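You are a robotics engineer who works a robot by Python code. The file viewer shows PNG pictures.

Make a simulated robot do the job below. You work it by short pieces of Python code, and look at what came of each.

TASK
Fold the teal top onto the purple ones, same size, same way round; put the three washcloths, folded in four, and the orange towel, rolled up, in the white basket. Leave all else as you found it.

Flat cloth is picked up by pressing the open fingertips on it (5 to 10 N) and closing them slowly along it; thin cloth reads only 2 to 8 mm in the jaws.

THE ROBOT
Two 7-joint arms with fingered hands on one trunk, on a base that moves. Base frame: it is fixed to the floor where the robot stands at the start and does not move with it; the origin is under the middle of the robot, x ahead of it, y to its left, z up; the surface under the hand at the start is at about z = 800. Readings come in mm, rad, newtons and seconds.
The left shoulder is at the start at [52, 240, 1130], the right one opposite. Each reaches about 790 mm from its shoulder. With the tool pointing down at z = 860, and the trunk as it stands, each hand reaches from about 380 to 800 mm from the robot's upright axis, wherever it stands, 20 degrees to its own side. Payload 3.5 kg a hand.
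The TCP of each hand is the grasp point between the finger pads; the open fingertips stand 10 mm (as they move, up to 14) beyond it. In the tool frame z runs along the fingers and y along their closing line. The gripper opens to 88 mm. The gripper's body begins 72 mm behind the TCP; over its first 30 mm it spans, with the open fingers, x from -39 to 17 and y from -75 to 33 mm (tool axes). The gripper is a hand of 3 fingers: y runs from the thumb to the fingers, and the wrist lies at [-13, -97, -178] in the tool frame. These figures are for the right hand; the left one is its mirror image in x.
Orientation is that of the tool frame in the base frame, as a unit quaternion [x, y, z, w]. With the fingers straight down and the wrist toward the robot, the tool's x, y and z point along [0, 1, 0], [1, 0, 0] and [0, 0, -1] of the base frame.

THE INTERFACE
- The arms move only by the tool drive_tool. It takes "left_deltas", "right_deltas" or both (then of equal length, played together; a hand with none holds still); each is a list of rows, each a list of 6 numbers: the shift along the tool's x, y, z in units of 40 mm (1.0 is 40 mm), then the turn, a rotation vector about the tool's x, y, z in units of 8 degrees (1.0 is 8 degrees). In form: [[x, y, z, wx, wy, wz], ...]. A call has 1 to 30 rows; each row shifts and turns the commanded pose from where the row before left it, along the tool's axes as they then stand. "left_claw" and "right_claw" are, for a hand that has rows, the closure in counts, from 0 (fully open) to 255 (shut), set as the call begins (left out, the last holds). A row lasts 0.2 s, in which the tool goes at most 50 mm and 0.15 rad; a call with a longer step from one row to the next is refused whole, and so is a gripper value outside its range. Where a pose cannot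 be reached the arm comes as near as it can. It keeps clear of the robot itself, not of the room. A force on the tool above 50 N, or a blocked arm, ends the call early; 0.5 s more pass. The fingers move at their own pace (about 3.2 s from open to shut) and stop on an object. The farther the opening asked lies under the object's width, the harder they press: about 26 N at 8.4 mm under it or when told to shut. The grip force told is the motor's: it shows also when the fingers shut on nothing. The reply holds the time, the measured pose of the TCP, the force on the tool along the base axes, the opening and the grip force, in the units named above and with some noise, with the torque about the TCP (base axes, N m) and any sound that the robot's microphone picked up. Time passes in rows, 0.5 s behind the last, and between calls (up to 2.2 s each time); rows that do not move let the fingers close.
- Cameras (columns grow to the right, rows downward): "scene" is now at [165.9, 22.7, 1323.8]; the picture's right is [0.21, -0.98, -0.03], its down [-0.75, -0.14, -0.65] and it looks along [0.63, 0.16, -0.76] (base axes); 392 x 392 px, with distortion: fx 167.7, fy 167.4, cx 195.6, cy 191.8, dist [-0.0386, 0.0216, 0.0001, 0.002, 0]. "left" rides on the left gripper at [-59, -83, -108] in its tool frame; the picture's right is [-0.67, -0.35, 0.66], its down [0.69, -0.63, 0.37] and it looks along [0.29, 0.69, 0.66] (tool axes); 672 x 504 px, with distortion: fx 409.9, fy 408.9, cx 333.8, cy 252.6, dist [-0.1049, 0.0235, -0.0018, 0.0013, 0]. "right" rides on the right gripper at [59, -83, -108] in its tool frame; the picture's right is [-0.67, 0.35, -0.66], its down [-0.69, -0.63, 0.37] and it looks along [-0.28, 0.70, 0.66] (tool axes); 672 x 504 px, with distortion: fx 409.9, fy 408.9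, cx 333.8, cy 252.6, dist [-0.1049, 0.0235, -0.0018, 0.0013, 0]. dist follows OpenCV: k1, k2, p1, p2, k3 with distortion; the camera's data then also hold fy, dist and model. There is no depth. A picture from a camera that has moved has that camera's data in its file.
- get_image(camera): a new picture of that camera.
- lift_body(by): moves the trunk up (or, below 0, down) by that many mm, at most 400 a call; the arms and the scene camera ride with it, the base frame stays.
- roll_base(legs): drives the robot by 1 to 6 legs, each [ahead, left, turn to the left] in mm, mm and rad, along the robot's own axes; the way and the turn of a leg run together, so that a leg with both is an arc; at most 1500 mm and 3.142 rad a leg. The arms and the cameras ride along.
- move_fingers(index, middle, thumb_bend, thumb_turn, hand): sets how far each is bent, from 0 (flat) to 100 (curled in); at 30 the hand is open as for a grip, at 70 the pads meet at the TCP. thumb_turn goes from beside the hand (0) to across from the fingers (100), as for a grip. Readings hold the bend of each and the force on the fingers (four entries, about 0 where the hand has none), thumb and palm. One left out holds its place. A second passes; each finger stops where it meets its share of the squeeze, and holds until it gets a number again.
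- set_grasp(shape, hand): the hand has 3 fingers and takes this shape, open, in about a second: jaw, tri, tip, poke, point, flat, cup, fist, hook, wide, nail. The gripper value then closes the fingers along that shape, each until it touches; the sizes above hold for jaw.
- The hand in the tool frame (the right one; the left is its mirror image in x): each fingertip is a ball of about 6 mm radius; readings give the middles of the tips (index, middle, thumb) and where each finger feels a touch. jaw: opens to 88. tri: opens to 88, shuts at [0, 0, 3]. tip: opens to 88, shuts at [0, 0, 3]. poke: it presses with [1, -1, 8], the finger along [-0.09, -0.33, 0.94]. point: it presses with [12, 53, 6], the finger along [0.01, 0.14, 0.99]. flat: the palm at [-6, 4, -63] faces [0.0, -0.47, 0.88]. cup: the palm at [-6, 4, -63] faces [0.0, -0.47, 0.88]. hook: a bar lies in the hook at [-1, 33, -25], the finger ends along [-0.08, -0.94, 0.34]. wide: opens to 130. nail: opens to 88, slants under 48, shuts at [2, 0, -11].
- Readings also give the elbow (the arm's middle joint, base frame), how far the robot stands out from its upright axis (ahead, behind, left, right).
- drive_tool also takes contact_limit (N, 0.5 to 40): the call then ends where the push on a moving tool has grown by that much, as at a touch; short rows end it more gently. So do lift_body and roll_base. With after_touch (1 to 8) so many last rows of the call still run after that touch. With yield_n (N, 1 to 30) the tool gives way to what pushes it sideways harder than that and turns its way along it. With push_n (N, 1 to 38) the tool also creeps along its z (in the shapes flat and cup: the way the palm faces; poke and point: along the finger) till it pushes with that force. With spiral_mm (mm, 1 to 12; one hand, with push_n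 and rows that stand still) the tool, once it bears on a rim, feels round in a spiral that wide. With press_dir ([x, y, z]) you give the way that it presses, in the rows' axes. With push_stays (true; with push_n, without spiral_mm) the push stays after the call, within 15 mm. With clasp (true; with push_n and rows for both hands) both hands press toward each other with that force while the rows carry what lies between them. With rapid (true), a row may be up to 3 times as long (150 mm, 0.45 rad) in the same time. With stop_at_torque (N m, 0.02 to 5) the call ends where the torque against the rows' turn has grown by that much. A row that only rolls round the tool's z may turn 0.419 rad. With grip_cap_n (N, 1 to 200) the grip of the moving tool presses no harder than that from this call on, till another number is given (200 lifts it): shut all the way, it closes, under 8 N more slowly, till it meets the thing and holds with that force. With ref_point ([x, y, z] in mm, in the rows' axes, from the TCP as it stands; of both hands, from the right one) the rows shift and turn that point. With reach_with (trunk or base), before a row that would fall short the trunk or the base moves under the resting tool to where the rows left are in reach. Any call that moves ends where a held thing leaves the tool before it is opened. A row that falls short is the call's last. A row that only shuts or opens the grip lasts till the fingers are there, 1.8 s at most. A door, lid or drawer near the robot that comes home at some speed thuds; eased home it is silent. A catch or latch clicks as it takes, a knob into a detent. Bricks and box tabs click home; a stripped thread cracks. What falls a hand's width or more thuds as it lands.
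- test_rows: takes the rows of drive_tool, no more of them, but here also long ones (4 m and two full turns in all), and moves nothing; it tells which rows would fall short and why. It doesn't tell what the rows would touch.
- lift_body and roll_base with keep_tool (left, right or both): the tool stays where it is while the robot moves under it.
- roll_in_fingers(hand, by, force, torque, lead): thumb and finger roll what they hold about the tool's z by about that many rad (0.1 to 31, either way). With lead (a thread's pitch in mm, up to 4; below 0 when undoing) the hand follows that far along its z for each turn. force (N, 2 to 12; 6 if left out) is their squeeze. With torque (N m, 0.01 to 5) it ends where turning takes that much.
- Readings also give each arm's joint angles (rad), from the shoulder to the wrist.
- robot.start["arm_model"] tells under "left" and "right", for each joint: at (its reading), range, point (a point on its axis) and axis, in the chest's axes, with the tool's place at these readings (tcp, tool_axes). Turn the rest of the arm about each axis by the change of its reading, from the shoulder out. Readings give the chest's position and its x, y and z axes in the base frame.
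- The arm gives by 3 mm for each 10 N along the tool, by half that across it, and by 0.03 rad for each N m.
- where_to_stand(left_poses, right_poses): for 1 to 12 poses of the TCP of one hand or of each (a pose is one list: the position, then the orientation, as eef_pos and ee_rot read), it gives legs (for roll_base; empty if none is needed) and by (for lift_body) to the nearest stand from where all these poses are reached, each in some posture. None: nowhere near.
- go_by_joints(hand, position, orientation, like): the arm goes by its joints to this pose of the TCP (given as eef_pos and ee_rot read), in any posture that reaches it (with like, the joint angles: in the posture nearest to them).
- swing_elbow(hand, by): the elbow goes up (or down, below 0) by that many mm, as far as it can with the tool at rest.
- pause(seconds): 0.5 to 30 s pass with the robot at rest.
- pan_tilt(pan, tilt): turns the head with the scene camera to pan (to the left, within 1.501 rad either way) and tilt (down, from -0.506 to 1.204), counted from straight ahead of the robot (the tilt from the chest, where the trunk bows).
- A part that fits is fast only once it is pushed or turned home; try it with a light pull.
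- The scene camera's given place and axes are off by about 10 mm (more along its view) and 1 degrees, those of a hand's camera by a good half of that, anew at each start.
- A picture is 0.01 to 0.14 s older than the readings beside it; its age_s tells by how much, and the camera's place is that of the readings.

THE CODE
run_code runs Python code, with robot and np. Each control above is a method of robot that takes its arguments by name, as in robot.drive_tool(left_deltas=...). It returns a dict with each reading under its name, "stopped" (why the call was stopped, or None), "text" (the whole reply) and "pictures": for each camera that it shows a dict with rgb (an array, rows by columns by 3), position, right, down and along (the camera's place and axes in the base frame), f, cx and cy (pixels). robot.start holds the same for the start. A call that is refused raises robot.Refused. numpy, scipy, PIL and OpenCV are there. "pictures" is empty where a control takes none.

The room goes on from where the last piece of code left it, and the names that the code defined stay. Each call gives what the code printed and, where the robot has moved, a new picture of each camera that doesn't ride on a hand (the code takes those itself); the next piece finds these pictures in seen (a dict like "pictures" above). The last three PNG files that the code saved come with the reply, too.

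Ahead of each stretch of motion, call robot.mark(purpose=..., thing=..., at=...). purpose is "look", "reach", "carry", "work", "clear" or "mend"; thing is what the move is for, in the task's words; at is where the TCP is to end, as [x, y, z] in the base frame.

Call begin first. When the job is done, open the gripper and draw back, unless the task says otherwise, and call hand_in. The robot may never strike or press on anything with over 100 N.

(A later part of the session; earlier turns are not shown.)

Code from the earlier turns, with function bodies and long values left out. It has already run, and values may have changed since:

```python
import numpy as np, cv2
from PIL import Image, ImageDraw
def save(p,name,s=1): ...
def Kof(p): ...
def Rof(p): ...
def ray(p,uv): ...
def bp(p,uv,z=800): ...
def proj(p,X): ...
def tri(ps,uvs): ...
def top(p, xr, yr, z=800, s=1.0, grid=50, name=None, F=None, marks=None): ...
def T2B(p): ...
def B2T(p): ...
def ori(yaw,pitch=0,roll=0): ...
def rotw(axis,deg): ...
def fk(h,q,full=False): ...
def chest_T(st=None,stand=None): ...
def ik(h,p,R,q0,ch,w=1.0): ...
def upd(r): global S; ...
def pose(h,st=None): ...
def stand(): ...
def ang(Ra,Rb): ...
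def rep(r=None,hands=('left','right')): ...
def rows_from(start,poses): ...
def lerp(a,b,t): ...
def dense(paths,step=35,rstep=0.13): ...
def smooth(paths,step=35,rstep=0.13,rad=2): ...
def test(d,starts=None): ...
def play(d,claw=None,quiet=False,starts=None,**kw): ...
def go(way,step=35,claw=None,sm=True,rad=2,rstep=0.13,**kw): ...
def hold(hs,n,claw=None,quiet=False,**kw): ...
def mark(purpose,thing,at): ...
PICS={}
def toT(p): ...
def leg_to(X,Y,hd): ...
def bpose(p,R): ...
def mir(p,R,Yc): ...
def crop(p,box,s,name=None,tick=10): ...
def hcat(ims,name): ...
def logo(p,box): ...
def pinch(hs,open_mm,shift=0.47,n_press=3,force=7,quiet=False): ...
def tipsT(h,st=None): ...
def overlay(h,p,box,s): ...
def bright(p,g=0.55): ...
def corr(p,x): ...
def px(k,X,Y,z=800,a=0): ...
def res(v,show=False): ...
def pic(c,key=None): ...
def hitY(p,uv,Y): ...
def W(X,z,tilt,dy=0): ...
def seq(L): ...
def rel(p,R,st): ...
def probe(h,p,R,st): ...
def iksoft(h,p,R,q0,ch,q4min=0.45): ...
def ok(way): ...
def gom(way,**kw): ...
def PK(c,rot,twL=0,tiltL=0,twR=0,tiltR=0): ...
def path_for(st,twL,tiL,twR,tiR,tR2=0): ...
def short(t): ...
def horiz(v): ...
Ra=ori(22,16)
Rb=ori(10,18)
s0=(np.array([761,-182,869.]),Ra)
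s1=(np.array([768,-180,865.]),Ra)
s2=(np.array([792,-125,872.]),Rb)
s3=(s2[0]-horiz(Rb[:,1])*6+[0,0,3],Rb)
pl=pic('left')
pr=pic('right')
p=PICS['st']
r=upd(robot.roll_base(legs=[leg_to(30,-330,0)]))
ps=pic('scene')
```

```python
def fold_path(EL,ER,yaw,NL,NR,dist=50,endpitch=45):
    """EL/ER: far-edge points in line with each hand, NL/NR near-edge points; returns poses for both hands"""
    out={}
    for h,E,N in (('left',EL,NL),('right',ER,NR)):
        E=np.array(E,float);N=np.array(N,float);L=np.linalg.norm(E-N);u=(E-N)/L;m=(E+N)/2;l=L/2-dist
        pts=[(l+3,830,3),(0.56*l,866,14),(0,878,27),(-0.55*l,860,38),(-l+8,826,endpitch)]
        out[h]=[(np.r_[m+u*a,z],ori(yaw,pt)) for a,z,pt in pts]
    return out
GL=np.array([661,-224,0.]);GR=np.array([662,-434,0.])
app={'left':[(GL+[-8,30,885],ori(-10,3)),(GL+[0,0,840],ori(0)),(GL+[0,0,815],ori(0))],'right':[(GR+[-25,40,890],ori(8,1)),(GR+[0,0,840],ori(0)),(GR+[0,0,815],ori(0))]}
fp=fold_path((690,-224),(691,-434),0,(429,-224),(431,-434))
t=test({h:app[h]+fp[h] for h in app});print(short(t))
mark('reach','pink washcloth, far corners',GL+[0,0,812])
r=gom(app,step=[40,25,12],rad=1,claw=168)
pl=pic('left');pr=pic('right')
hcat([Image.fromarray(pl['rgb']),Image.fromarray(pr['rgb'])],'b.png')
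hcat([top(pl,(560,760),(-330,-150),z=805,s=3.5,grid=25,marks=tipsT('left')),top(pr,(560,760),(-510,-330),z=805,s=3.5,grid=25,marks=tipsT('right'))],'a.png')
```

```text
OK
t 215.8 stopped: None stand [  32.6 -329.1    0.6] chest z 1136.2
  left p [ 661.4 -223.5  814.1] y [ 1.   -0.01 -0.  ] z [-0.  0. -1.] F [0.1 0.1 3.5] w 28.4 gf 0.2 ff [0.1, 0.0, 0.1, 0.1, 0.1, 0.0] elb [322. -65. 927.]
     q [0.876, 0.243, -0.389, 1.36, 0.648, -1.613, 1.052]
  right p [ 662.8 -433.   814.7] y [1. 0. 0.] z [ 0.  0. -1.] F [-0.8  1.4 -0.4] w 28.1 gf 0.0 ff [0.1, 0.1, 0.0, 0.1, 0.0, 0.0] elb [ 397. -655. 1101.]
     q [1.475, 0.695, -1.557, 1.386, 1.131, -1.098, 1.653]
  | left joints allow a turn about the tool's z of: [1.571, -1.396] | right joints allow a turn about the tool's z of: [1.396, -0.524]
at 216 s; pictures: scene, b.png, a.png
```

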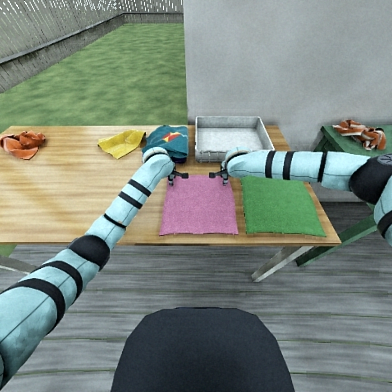

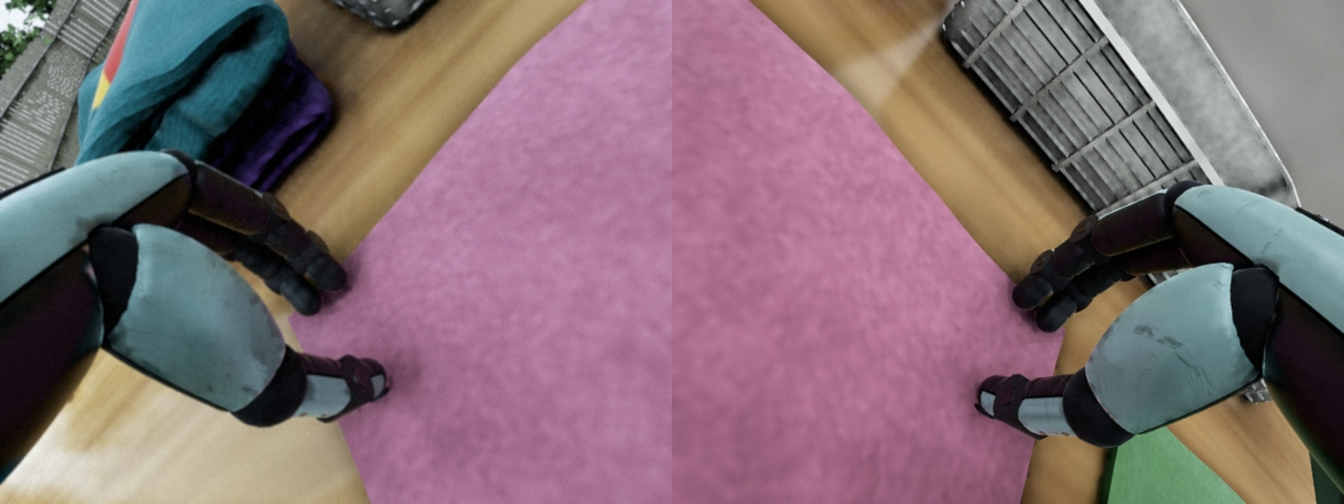

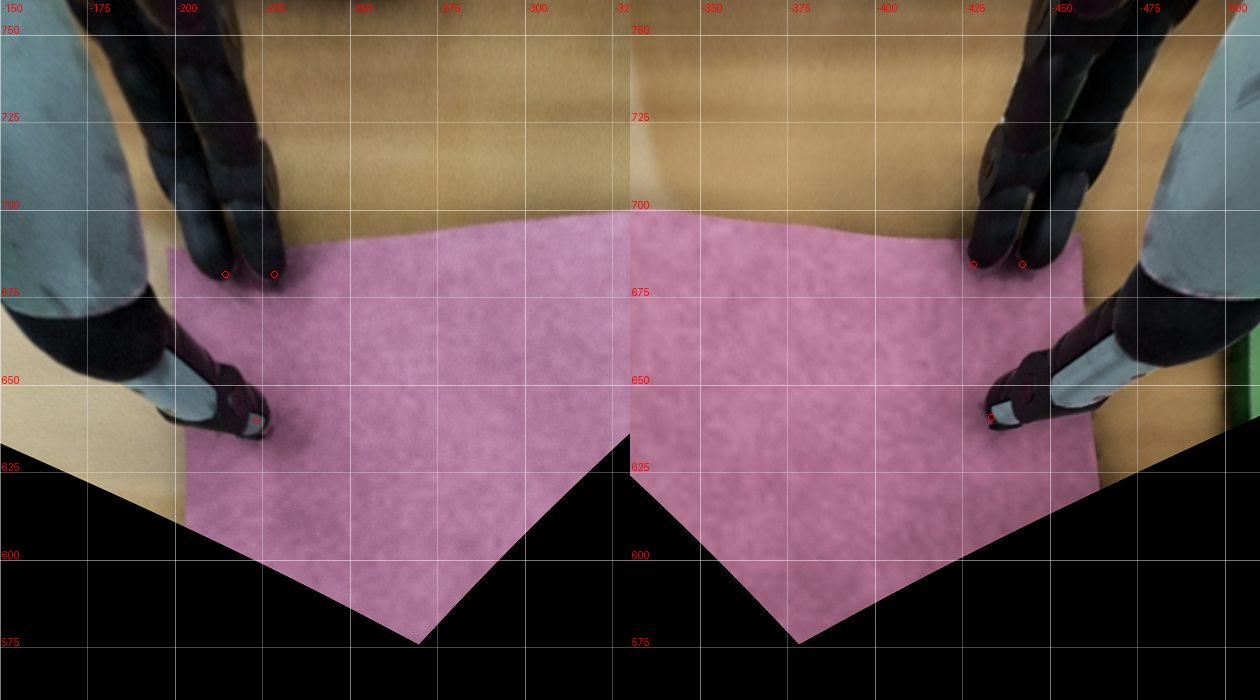

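```python
mark('work','pink washcloth, first fold',fp['left'][-1][0])
pinch(['left','right'],29,shift=-0.45,n_press=3,force=7,quiet=True)
pl=pic('left');pr=pic('right');A1=hcat([Image.fromarray(pl['rgb']),Image.fromarray(pr['rgb'])],'a.png')
r=gom({h:fp[h][:2] for h in fp},step=[12,18],rad=1)
pl=pic('left');pr=pic('right')
hcat([Image.fromarray(pl['rgb']),Image.fromarray(pr['rgb'])],'b.png')
```

```text
t 219.2 stopped: None stand [  32.6 -329.1    0.6] chest z 1136.2
  left p [ 647.5 -224.4  812.3] y [ 1.   -0.01  0.  ] z [ 0. -0. -1.] F [ 3.5 -0.1  8.7] w 4.6 gf 25.6 ff [0.1, 0.0, 0.1, 0.0, 0.0, 0.0] elb [313. -62. 918.]
     q [0.833, 0.241, -0.389, 1.424, 0.639, -1.639, 1.072]
  right p [ 648.8 -431.9  813.1] y [1. 0. 0.] z [ 0.    0.01 -1.  ] F [0.4 2.5 6. ] w 0.0 gf 26.0 ff [0.1, 0.0, 0.0, 0.0, 0.1, 0.0] elb [ 394. -662. 1100.]
     q [1.461, 0.716, -1.555, 1.449, 1.105, -1.126, 1.707]
  | left joints allow a turn about the tool's z of: [1.745, -1.396] | right joints allow a turn about the tool's z of: [1.396, -0.524]
   tips [[-5.4, 8.8, 2.8], [8.9, 6.6, 1.7], [0.5, -5.1, -0.3]]
   tips [[6.0, 4.7, 3.9], [-9.3, 3.9, 4.8], [0.1, -7.4, 4.5]]
t 220.9 stopped: None stand [  32.6 -329.1    0.6] chest z 1136.1
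  left p [ 604.5 -223.4  862.1] y [0.97 0.   0.24] z [ 0.24  0.   -0.97] F [ 0.8 -1.8 -0.7] w 1.9 gf 25.7 ff [0.1, 0.0, 0.0, 0.0, 0.1, 0.0] elb [270. -43. 887.]
     q [0.658, 0.271, -0.428, 1.841, 0.468, -1.709, 1.168]
  right p [ 605.  -433.9  863. ] y [ 0.97 -0.    0.24] z [ 0.24  0.   -0.97] F [ 0.   0.7 -0.6] w 0.0 gf 25.9 ff [0.0, 0.1, 0.1, 0.0, 0.0, 0.0] elb [ 378. -704. 1110.]
     q [1.435, 0.862, -1.524, 1.876, 0.836, -1.428, 2.101]
  | left joints allow a turn about the tool's z of: [5.061, -0.873] | right joints allow a turn about the tool's z of: [0.873, -6.109]
at 221 s; pictures: scene, a.png, b.png
```

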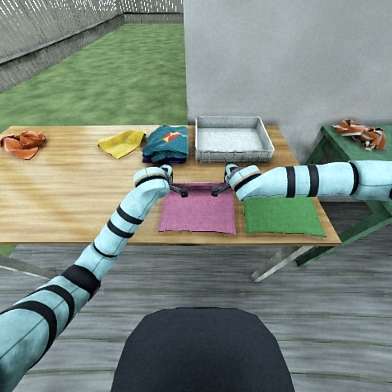

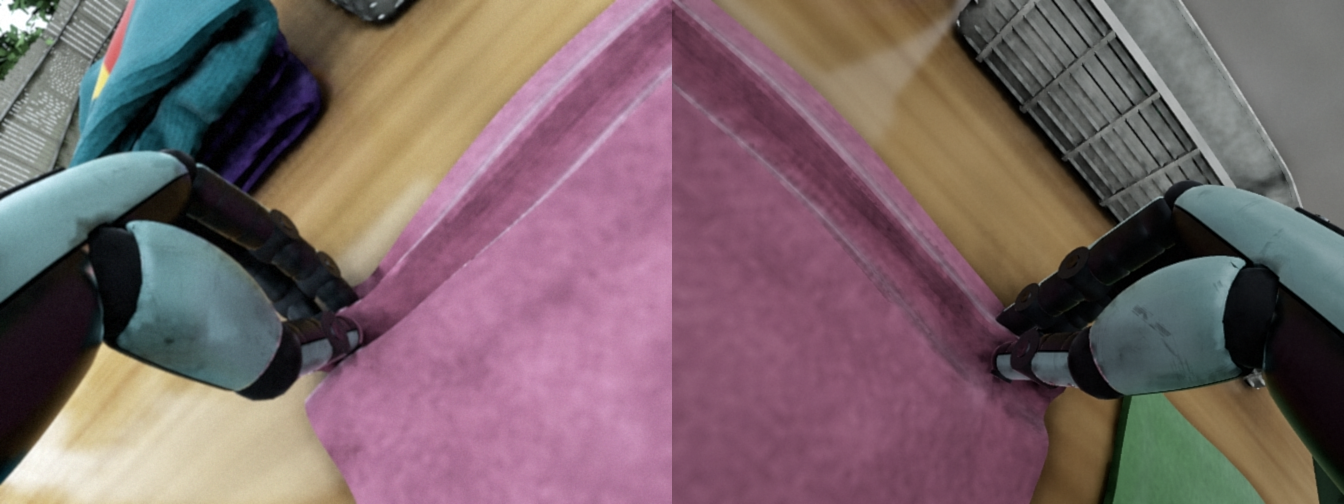

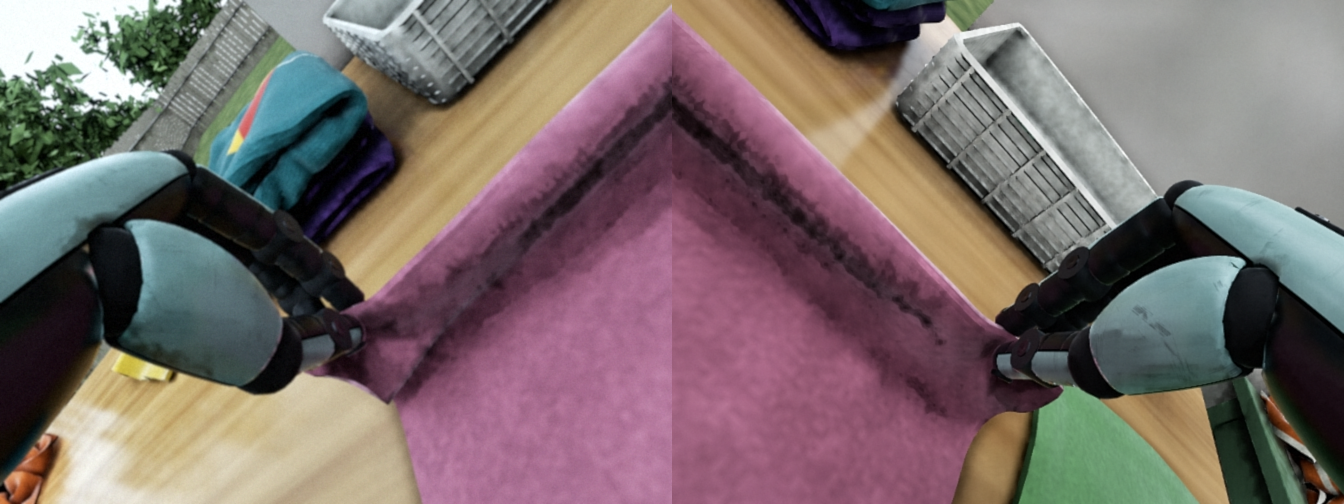

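```python
r=gom({h:fp[h][2:] for h in fp},step=20,rad=1)
pl=pic('left');pr=pic('right')
hcat([Image.fromarray(bright(pl,.8)['rgb']),Image.fromarray(bright(pr,.8)['rgb'])],'b.png')
top(pic('scene'),(380,720),(-520,-140),z=810,s=2.6,name='a.png',grid=25)
```

```text
t 223.2 stopped: None stand [  32.6 -329.1    0.6] chest z 1135.6
  left p [ 486.5 -224.2  826.1] y [0.71 0.   0.71] z [ 0.71  0.   -0.71] F [-0.7 -0.6  0.9] w 1.6 gf 25.9 ff [0.0, 0.1, 0.0, 0.0, 0.1, 0.0] elb [134.  28. 854.]
     q [0.22, 0.475, -0.846, 2.117, -0.586, -1.274, 1.614]
  right p [ 489.6 -434.1  825.3] y [0.7  0.   0.71] z [ 0.71 -0.01 -0.7 ] F [ 1.6 -1.   0.5] w 0.0 gf 25.5 ff [0.0, 0.0, 0.0, 0.0, 0.1, 0.1] elb [ 324. -713.  985.]
     q [1.0, 0.754, -1.669, 2.128, 0.098, -2.128, 2.611]
  | left joints allow a turn about the tool's z of: [2.793, -0.873] | right joints allow a turn about the tool's z of: [1.571, -2.443]
at 223 s; pictures: scene, b.png, a.png
```

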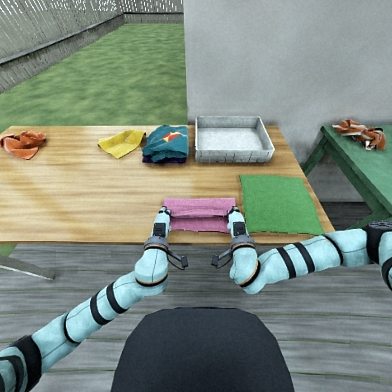

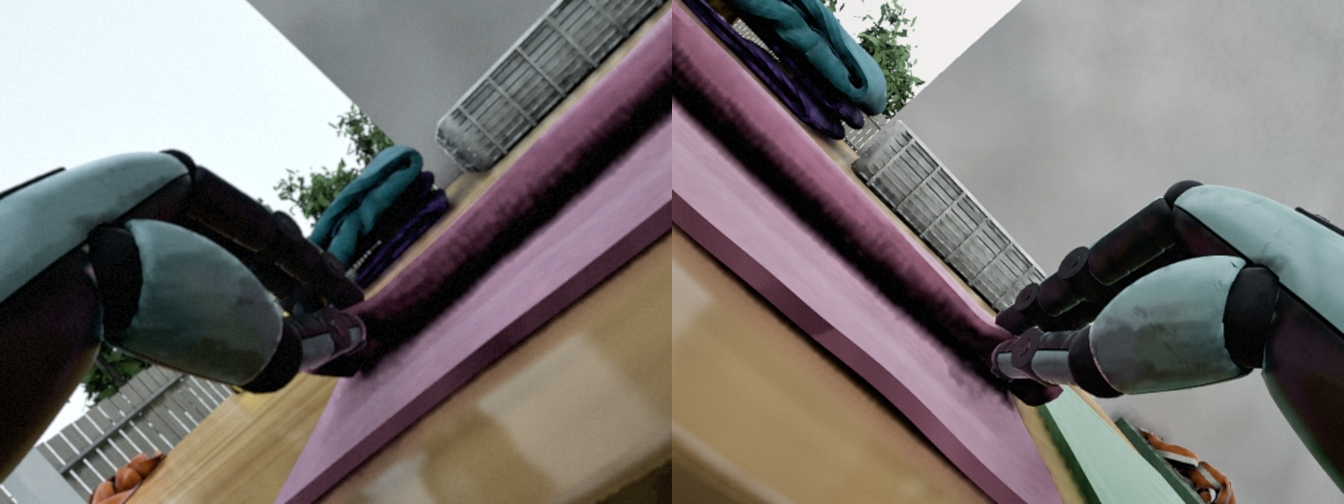

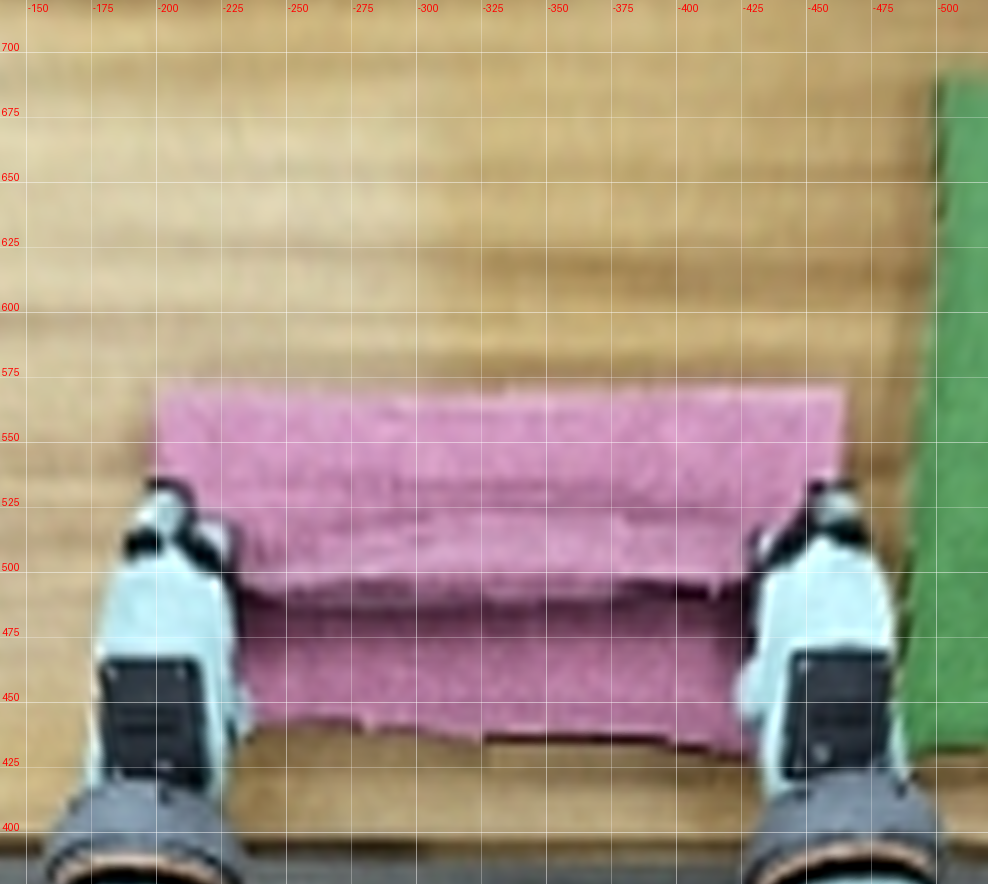

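```python
print(bp(pl,[(670,232),(500,355),(310,503)],802).round(0).tolist())
print(bp(pr,[(2,228),(150,340),(200,378),(300,500)],802).round(0).tolist())
print(bp(pl,[(338,380),(300,450),(277,500)],807).round(0).tolist(),bp(pr,[(340,402),(390,500)],807).round(0).tolist())
crop(bright(pic('scene'),.8),(150,185,250,245),12,'a.png',tick=10)
```

```text
[[438.0, -305.0, 802.0], [442.0, -265.0, 802.0], [438.0, -205.0, 802.0]]
[[436.0, -345.0, 802.0], [441.0, -378.0, 802.0], [442.0, -392.0, 802.0], [425.0, -420.0, 802.0]]
[[504.0, -199.0, 807.0], [462.0, -195.0, 807.0], [440.0, -196.0, 807.0]] [[490.0, -450.0, 807.0], [442.0, -452.0, 807.0]]
at 223 s; pictures: a.png
```

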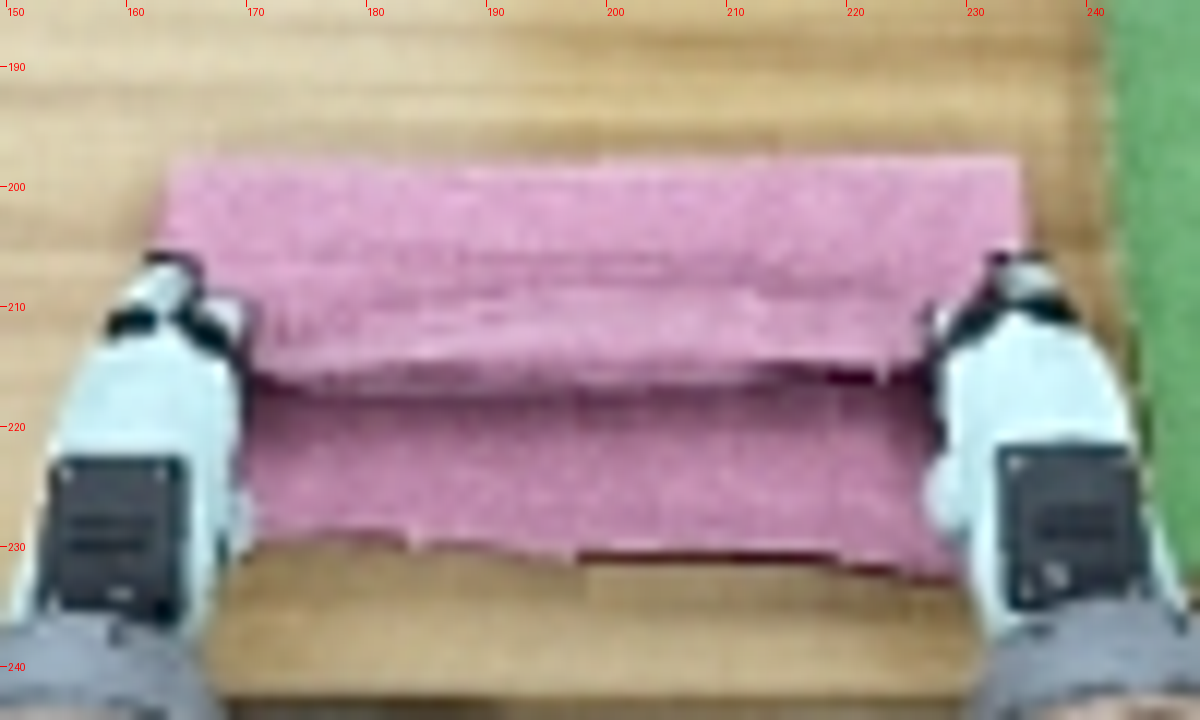

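```python
aL,RL_=pose('left');aR,RR_=pose('right')
mark('clear','pink washcloth',aL+[-30,30,70])
go({'left':[(aL+[-1,0,0],RL_)],'right':[(aR+[-10,0,0],RR_)]},step=10,sm=False,quiet=True)
aL,RL_=pose('left');aR,RR_=pose('right')
d={'left':[(aL+np.array([-3,0,6])*t/4,RL_) for t in range(1,5)],'right':[(aR+np.array([-3,0,6])*t/4,RR_) for t in range(1,5)]}
play(d,claw=185,quiet=True)
way={'left':[(aL+[-32,4,22],ori(0,42)),(aL+[-20,45,75],ori(-25,15))],'right':[(aR+[-32,-4,22],ori(0,42)),(aR+[-10,20,75],ori(45,10))]}
r=gom(way,step=[12,25],rad=1)
pl=pic('left');pr=pic('right')
hcat([Image.fromarray(bright(pl,.8)['rgb']),Image.fromarray(bright(pr,.8)['rgb'])],'b.png')
top(pic('scene'),(380,720),(-520,-140),z=810,s=2.6,name='a.png',grid=25)
```

```text
t 228.0 stopped: None stand [  32.6 -329.1    0.6] chest z 1136.0
  left p [ 464.9 -178.9  902.5] y [ 0.88 -0.41  0.26] z [ 0.23 -0.11 -0.97] F [ 0.7 -1.1 -0.9] w 26.5 gf 0.1 ff [0.0, 0.0, 0.0, 0.0, 0.0, 0.0] elb [210. 125. 949.]
     q [0.469, 0.885, -0.471, 2.438, 0.922, -1.515, 1.124]
  right p [ 469.8 -413.8  900.9] y [0.69 0.7  0.17] z [ 0.12  0.12 -0.99] F [-1.5 -1.1 -0.4] w 25.9 gf 0.2 ff [0.0, 0.0, 0.1, 0.0, 0.0, 0.0] elb [ 341. -746. 1223.]
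     q [1.834, 1.147, -1.977, 2.297, 0.545, -0.665, 1.684]
  | left joints allow a turn about the tool's z of: [5.061, -1.396] | right joints allow a turn about the tool's z of: [1.047, -4.712]
at 228 s; pictures: scene, b.png, a.png
```

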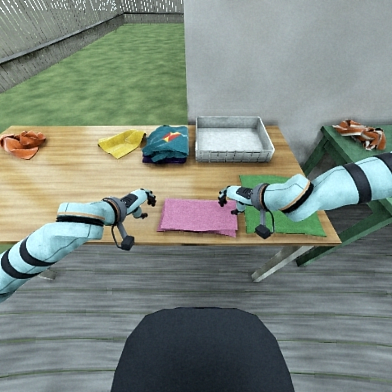

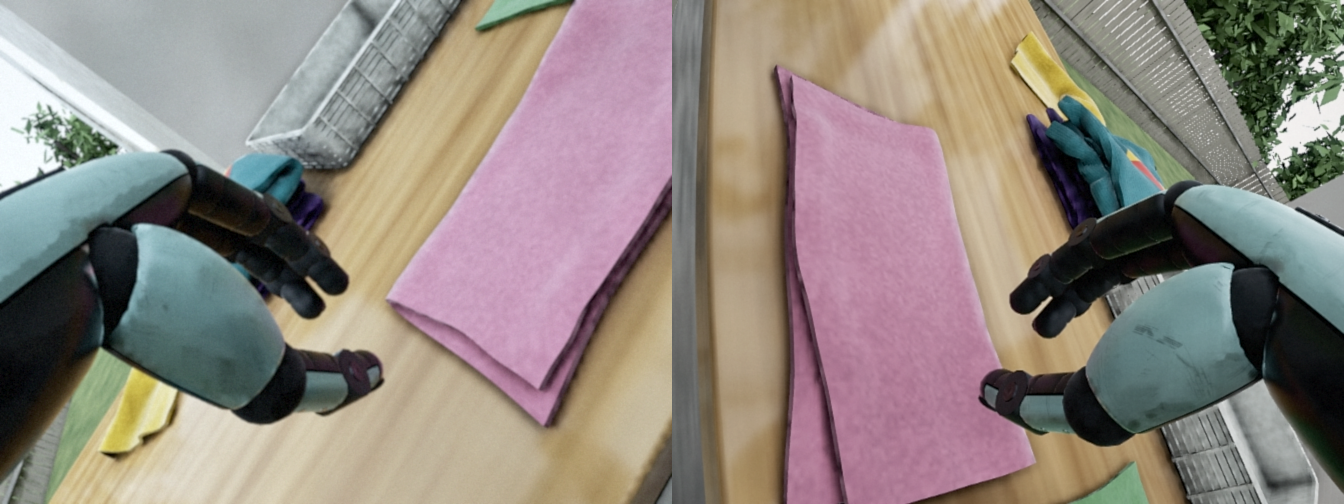

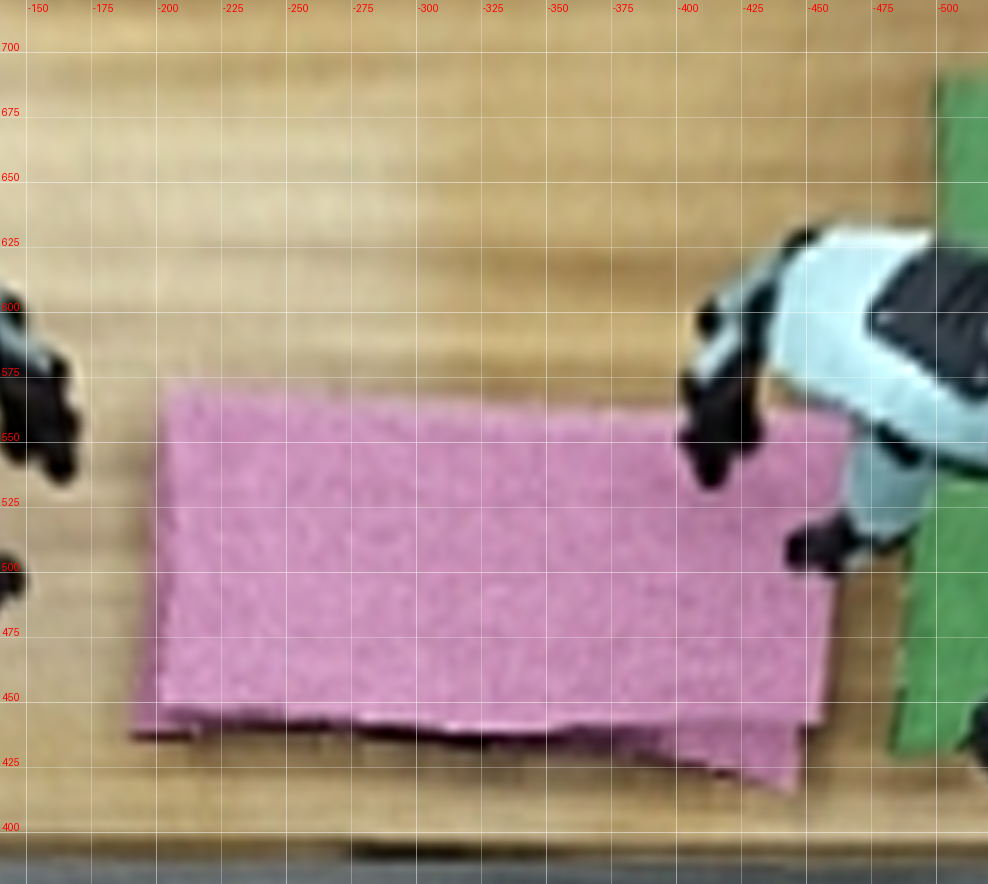

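```python
ps=pic('scene');PICS['bk']=ps
crop(ps,(185,105,285,175),12,'a.png',tick=10)
hcat([top(ps,(740,1120),(-700,-280),z=z,s=1.8,grid=25) for z in (808,868)],'b.png')
hcat([top(PICS['ts2'],(740,1120),(-700,-280),z=868,s=1.8,grid=25),top(PICS['tl2'],(740,1120),(-700,-280),z=868,s=1.8,grid=25)],'c.png')
```

```text
at 228 s; pictures: a.png, b.png, c.png
```

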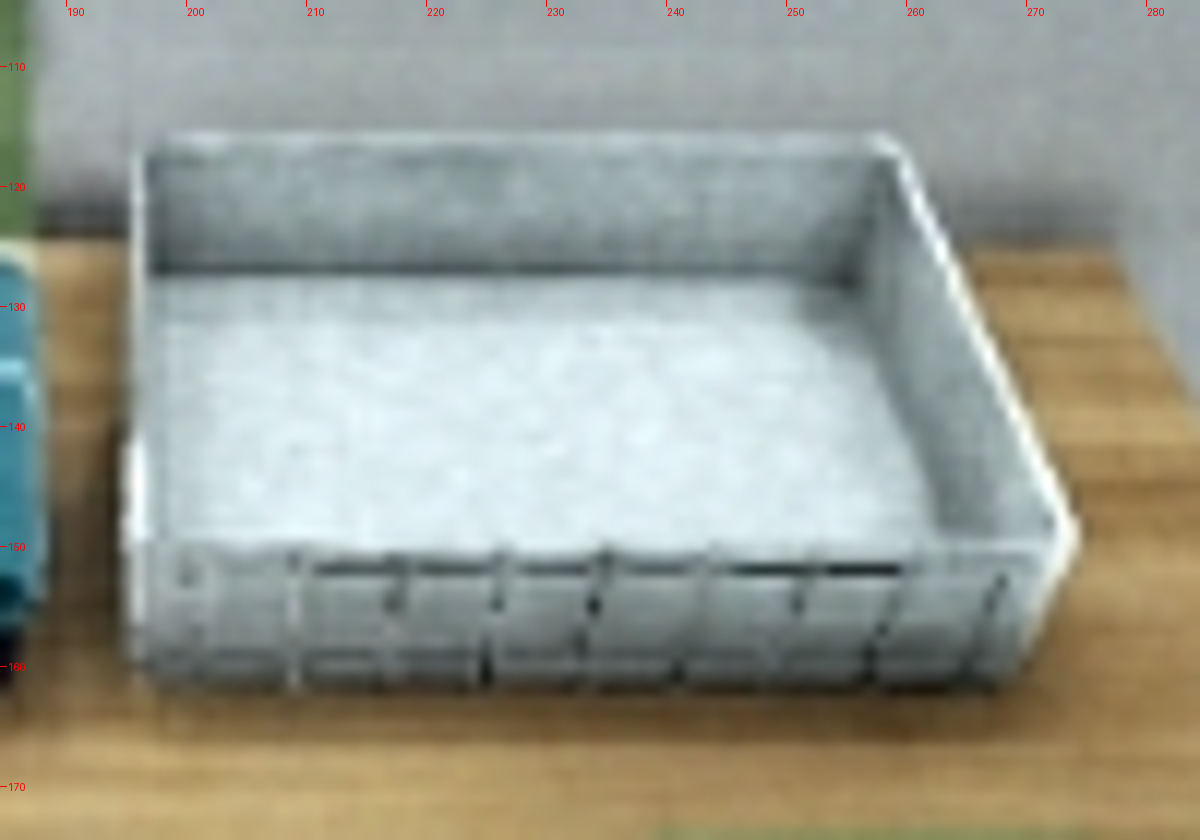

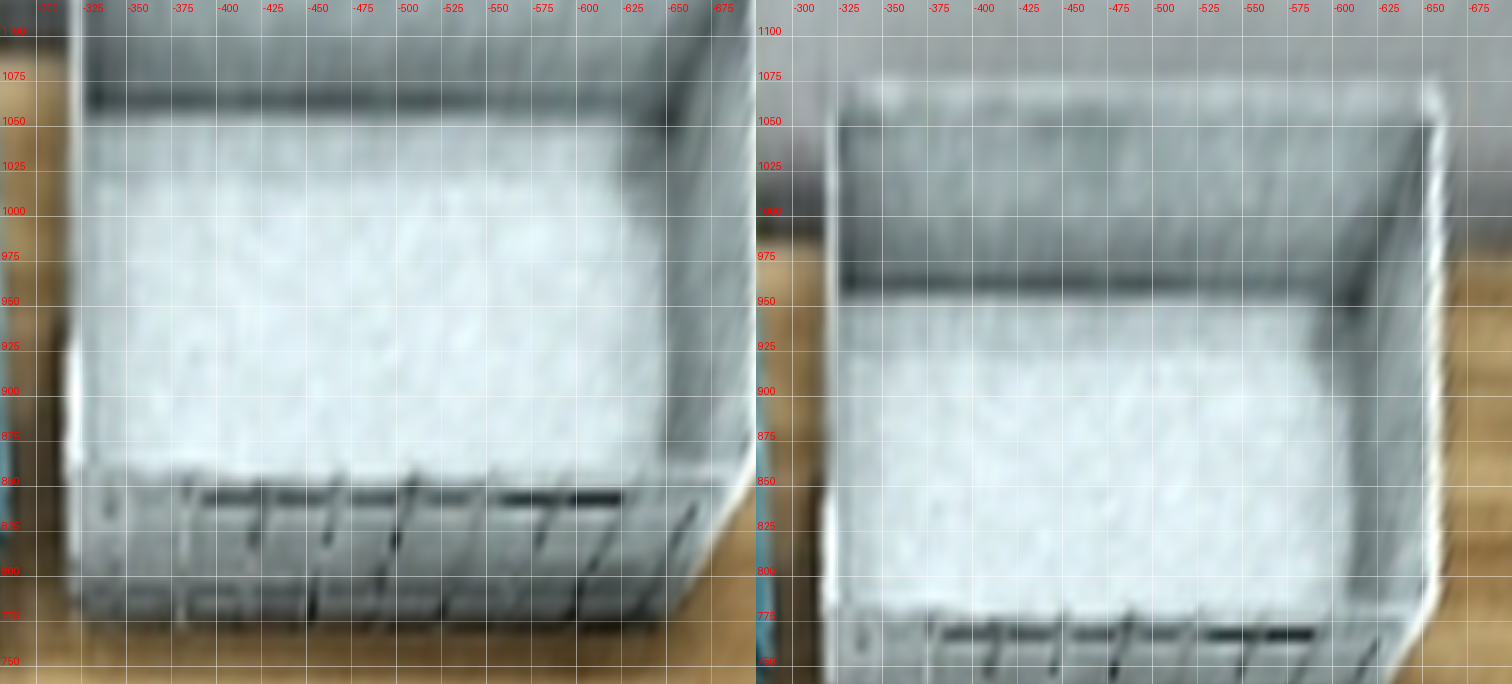

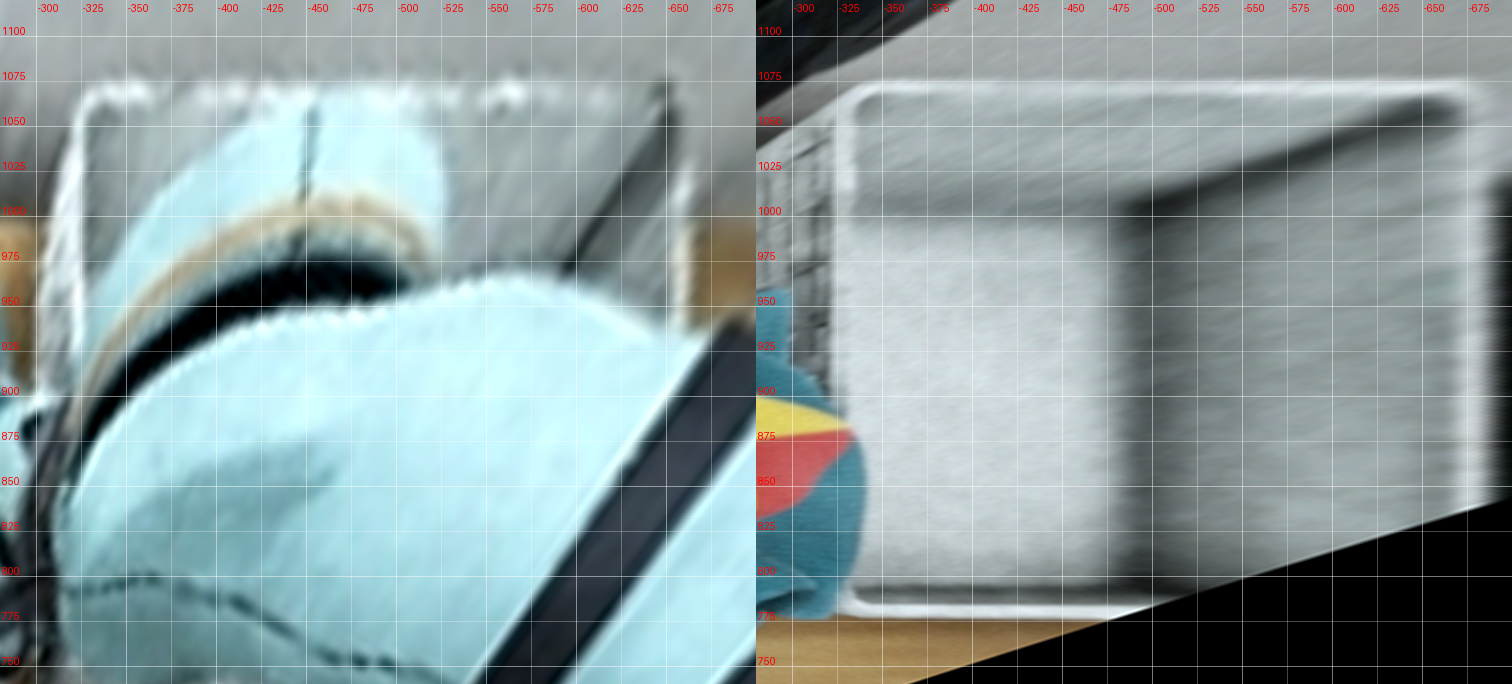

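```python
G=np.array([500,-328,0.]);R87=ori(87)
mark('reach','pink washcloth, middle',G+[0,0,815])
r=gom({'right':[(G+[-6,-20,865],ori(78,2)),(G+[0,0,838],R87),(G+[0,0,818],R87)]},step=[25,18,10],rad=1,claw=80)
pr=pic('right')
top(pr,(400,600),(-480,-170),z=812,s=3.2,grid=25,marks=tipsT('right'),name='a.png')
```

```text
t 230.8 stopped: None stand [  32.6 -329.1    0.6] chest z 1136.0
  right p [ 500.  -328.6  817.8] y [0.05 1.   0.  ] z [ 0.  0. -1.] F [-0.6  0.7  1.2] w 59.4 gf 0.0 ff [0.0, 0.0, 0.1, 0.0, 0.0, 0.0] elb [ 406. -572. 1226.]
     q [2.0, 0.525, -2.332, 1.641, 0.422, 0.265, 1.157]
  | right joints allow a turn about the tool's z of: [2.094, -2.094]
at 231 s; pictures: scene, a.png
```

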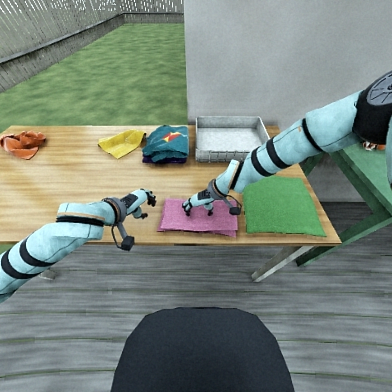

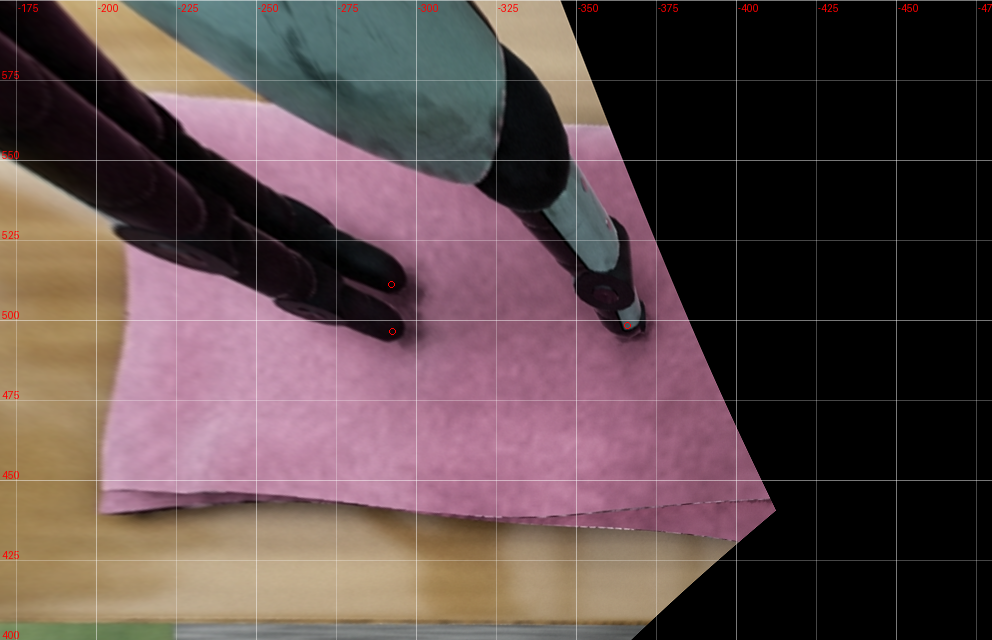

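```python
mark('work','pink washcloth, second fold',G+[0,0,813])
pinch(['right'],60,shift=0,n_press=4,force=8)
pl=pic('left');pr=pic('right')
hcat([Image.fromarray(bright(pl,.8)['rgb']),Image.fromarray(bright(pr,.8)['rgb'])],'b.png')
top(pic('scene'),(380,620),(-520,-140),z=810,s=2.6,name='a.png',grid=25)
```

```text
t 232.1 stopped: None stand [  32.6 -329.1    0.6] chest z 1136.1
  right p [ 500.2 -328.3  814.7] y [0.05 1.   0.  ] z [ 0.  0. -1.] F [-0.7  0.5  6.9] w 59.7 gf 0.0 ff [0.0, 0.0, 0.1, 0.0, 0.1, 0.0] elb [ 407. -574. 1222.]
     q [1.988, 0.524, -2.328, 1.634, 0.421, 0.262, 1.152]
  | right joints allow a turn about the tool's z of: [2.094, -2.094]
t 237.9 stopped: None stand [  32.6 -329.1    0.6] chest z 1136.0
  right p [ 500.4 -327.9  814.7] y [0.05 1.   0.  ] z [ 0.  0. -1.] F [-1.   0.   7.2] w 0.0 gf 25.9 ff [0.0, 0.1, 0.0, 0.0, 0.0, 0.0] elb [ 406. -571. 1222.]
     q [1.991, 0.518, -2.332, 1.628, 0.421, 0.265, 1.155]
  | right joints allow a turn about the tool's z of: [2.094, -2.094]
   tips [[5.1, 2.3, 3.7], [-7.4, 4.1, 3.3], [0.1, -14.7, 2.2]]
at 238 s; pictures: scene, b.png, a.png
```

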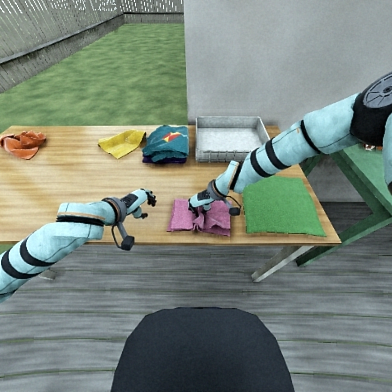

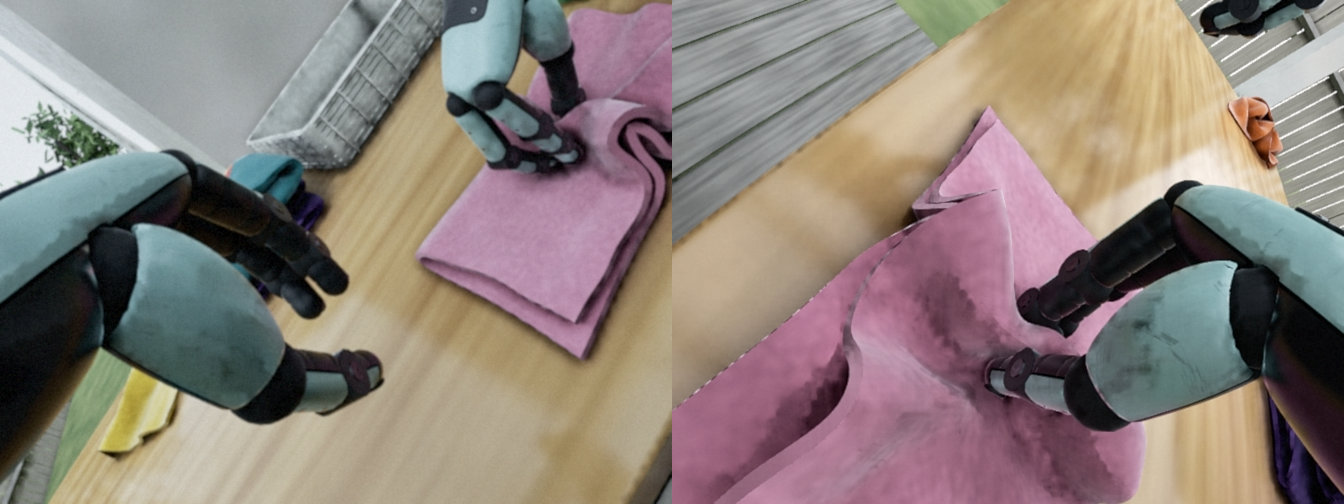

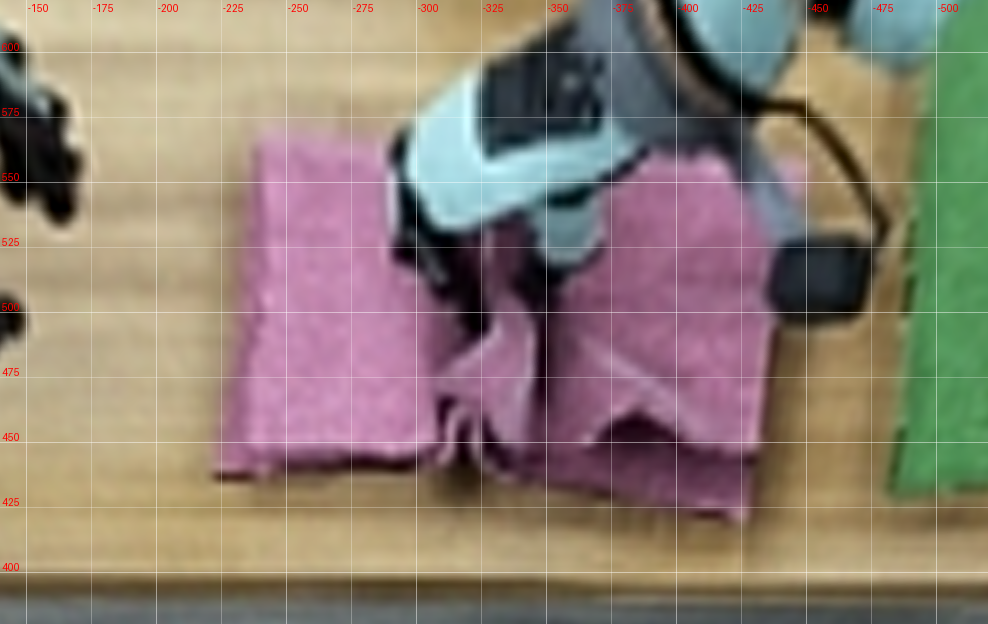

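```python
mark('carry','pink washcloth',(925,-567,830))
r=gom({'right':[(G+[0,0,850],R87),(G+[10,-10,925],ori(80)),((560,-420,985),ori(40,5))]},step=[12,22,28],rad=1)
pl=pic('left');pr=pic('right')
hcat([Image.fromarray(bright(pl,.8)['rgb']),Image.fromarray(bright(pr,.8)['rgb'])],'b.png')
crop(bright(pic('scene'),.8),(180,120,300,230),8,'a.png',tick=20)
```

```text
t 241.4 stopped: None stand [  32.6 -329.1    0.6] chest z 1136.0
  right p [ 559.6 -421.3  981.8] y [0.77 0.64 0.09] z [ 0.07  0.06 -1.  ] F [-0.3  0.8 -2.4] w 0.0 gf 26.2 ff [0.1, 0.0, 0.1, 0.0, 0.0, 0.1] elb [ 327. -647. 1351.]
     q [2.433, 0.881, -2.478, 1.962, 0.831, -0.129, 1.614]
  | right joints allow a turn about the tool's z of: [2.269, -6.283]
at 242 s; pictures: scene, b.png, a.png
```

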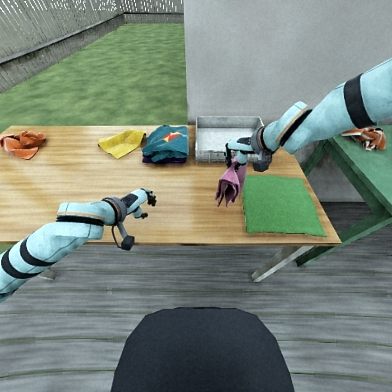

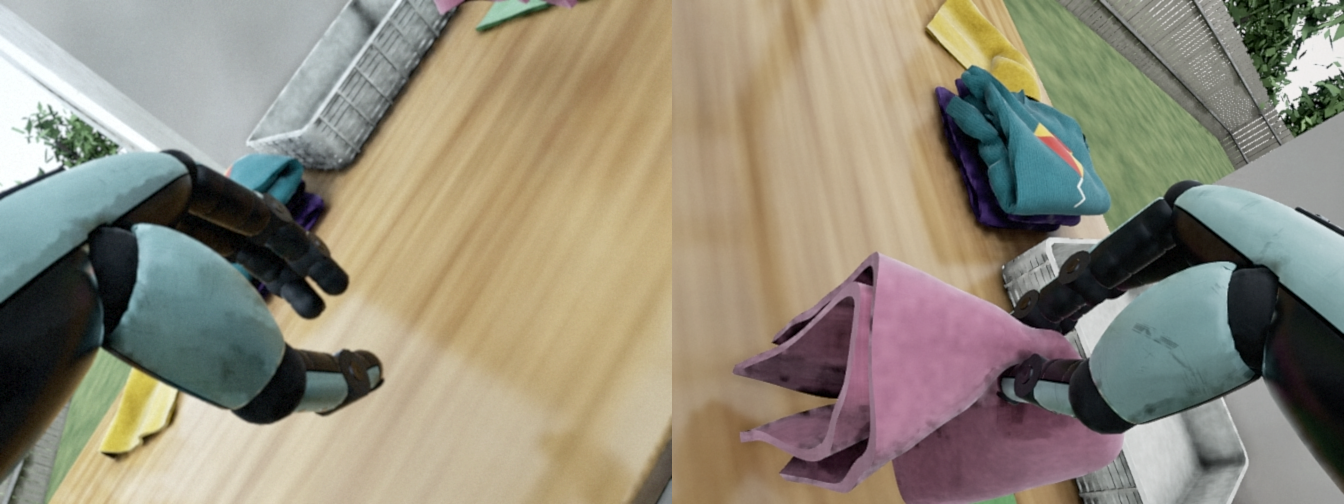

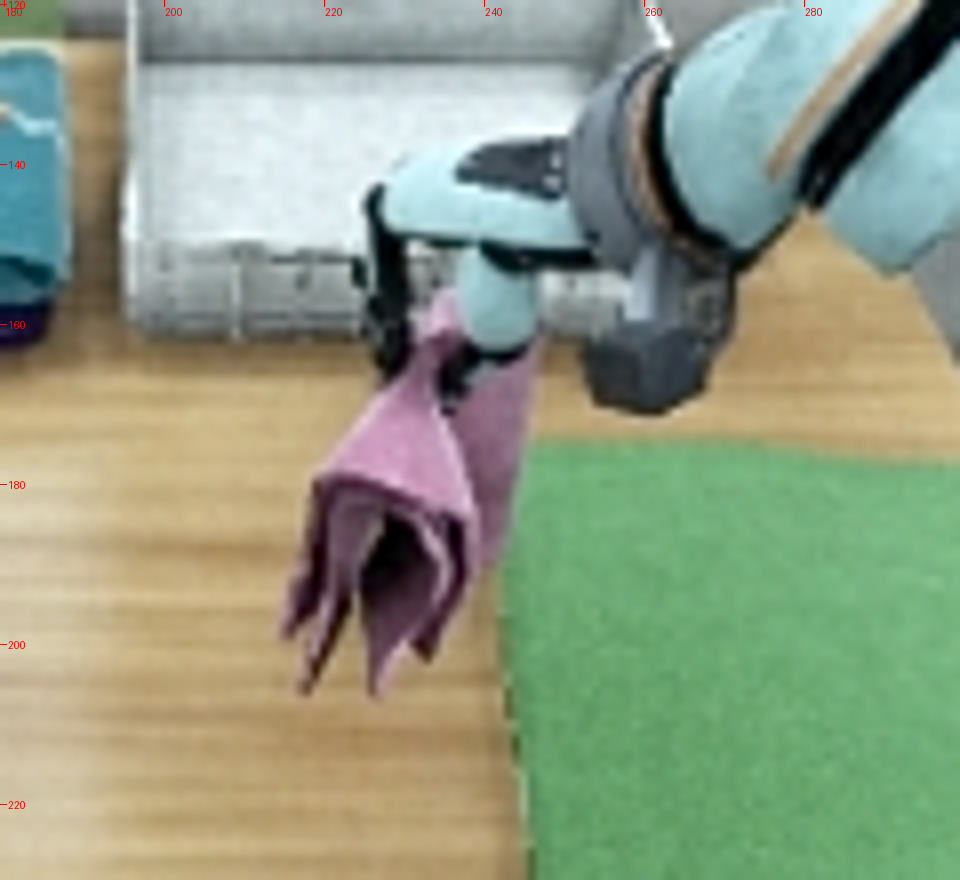

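```python
def lay_path(Y,zf=0,X0=980,X1=930):
    return [((850,Y+25*np.sign(-490-Y),1000+zf),ori(0,20)),((X0,Y,965+zf),ori(0,35)),((X0,Y,925+zf),ori(0,35)),((X0-18,Y,885+zf),ori(0,32)),((X1+8,Y,850+zf),ori(0,26)),((X1,Y,835+zf),ori(0,22))]
lp=lay_path(-567)
for st in [(182,-330,0),(182,-350,-8)]:
    print(st,short(test({'right':[rel(*w,st) for w in lp]})))
for p_,R_ in lp: print((np.array(p_)+R_@[59,-83,-108]).round(0),(np.array(p_)+R_@[-13,-97,-178]).round(0))
```

```text
(182, -330, 0) OK
(182, -350, -8) OK
[ 735. -483. 1073.] [ 698. -555. 1134.]
[ 850. -508. 1006.] [ 798. -580. 1055.]
[ 850. -508.  966.] [ 798. -580. 1015.]
[ 834. -508.  933.] [ 785. -580.  985.]
[ 816. -508.  911.] [ 773. -580.  967.]
[ 813. -508.  904.] [ 773. -580.  964.]
at 242 s; pictures: scene
```

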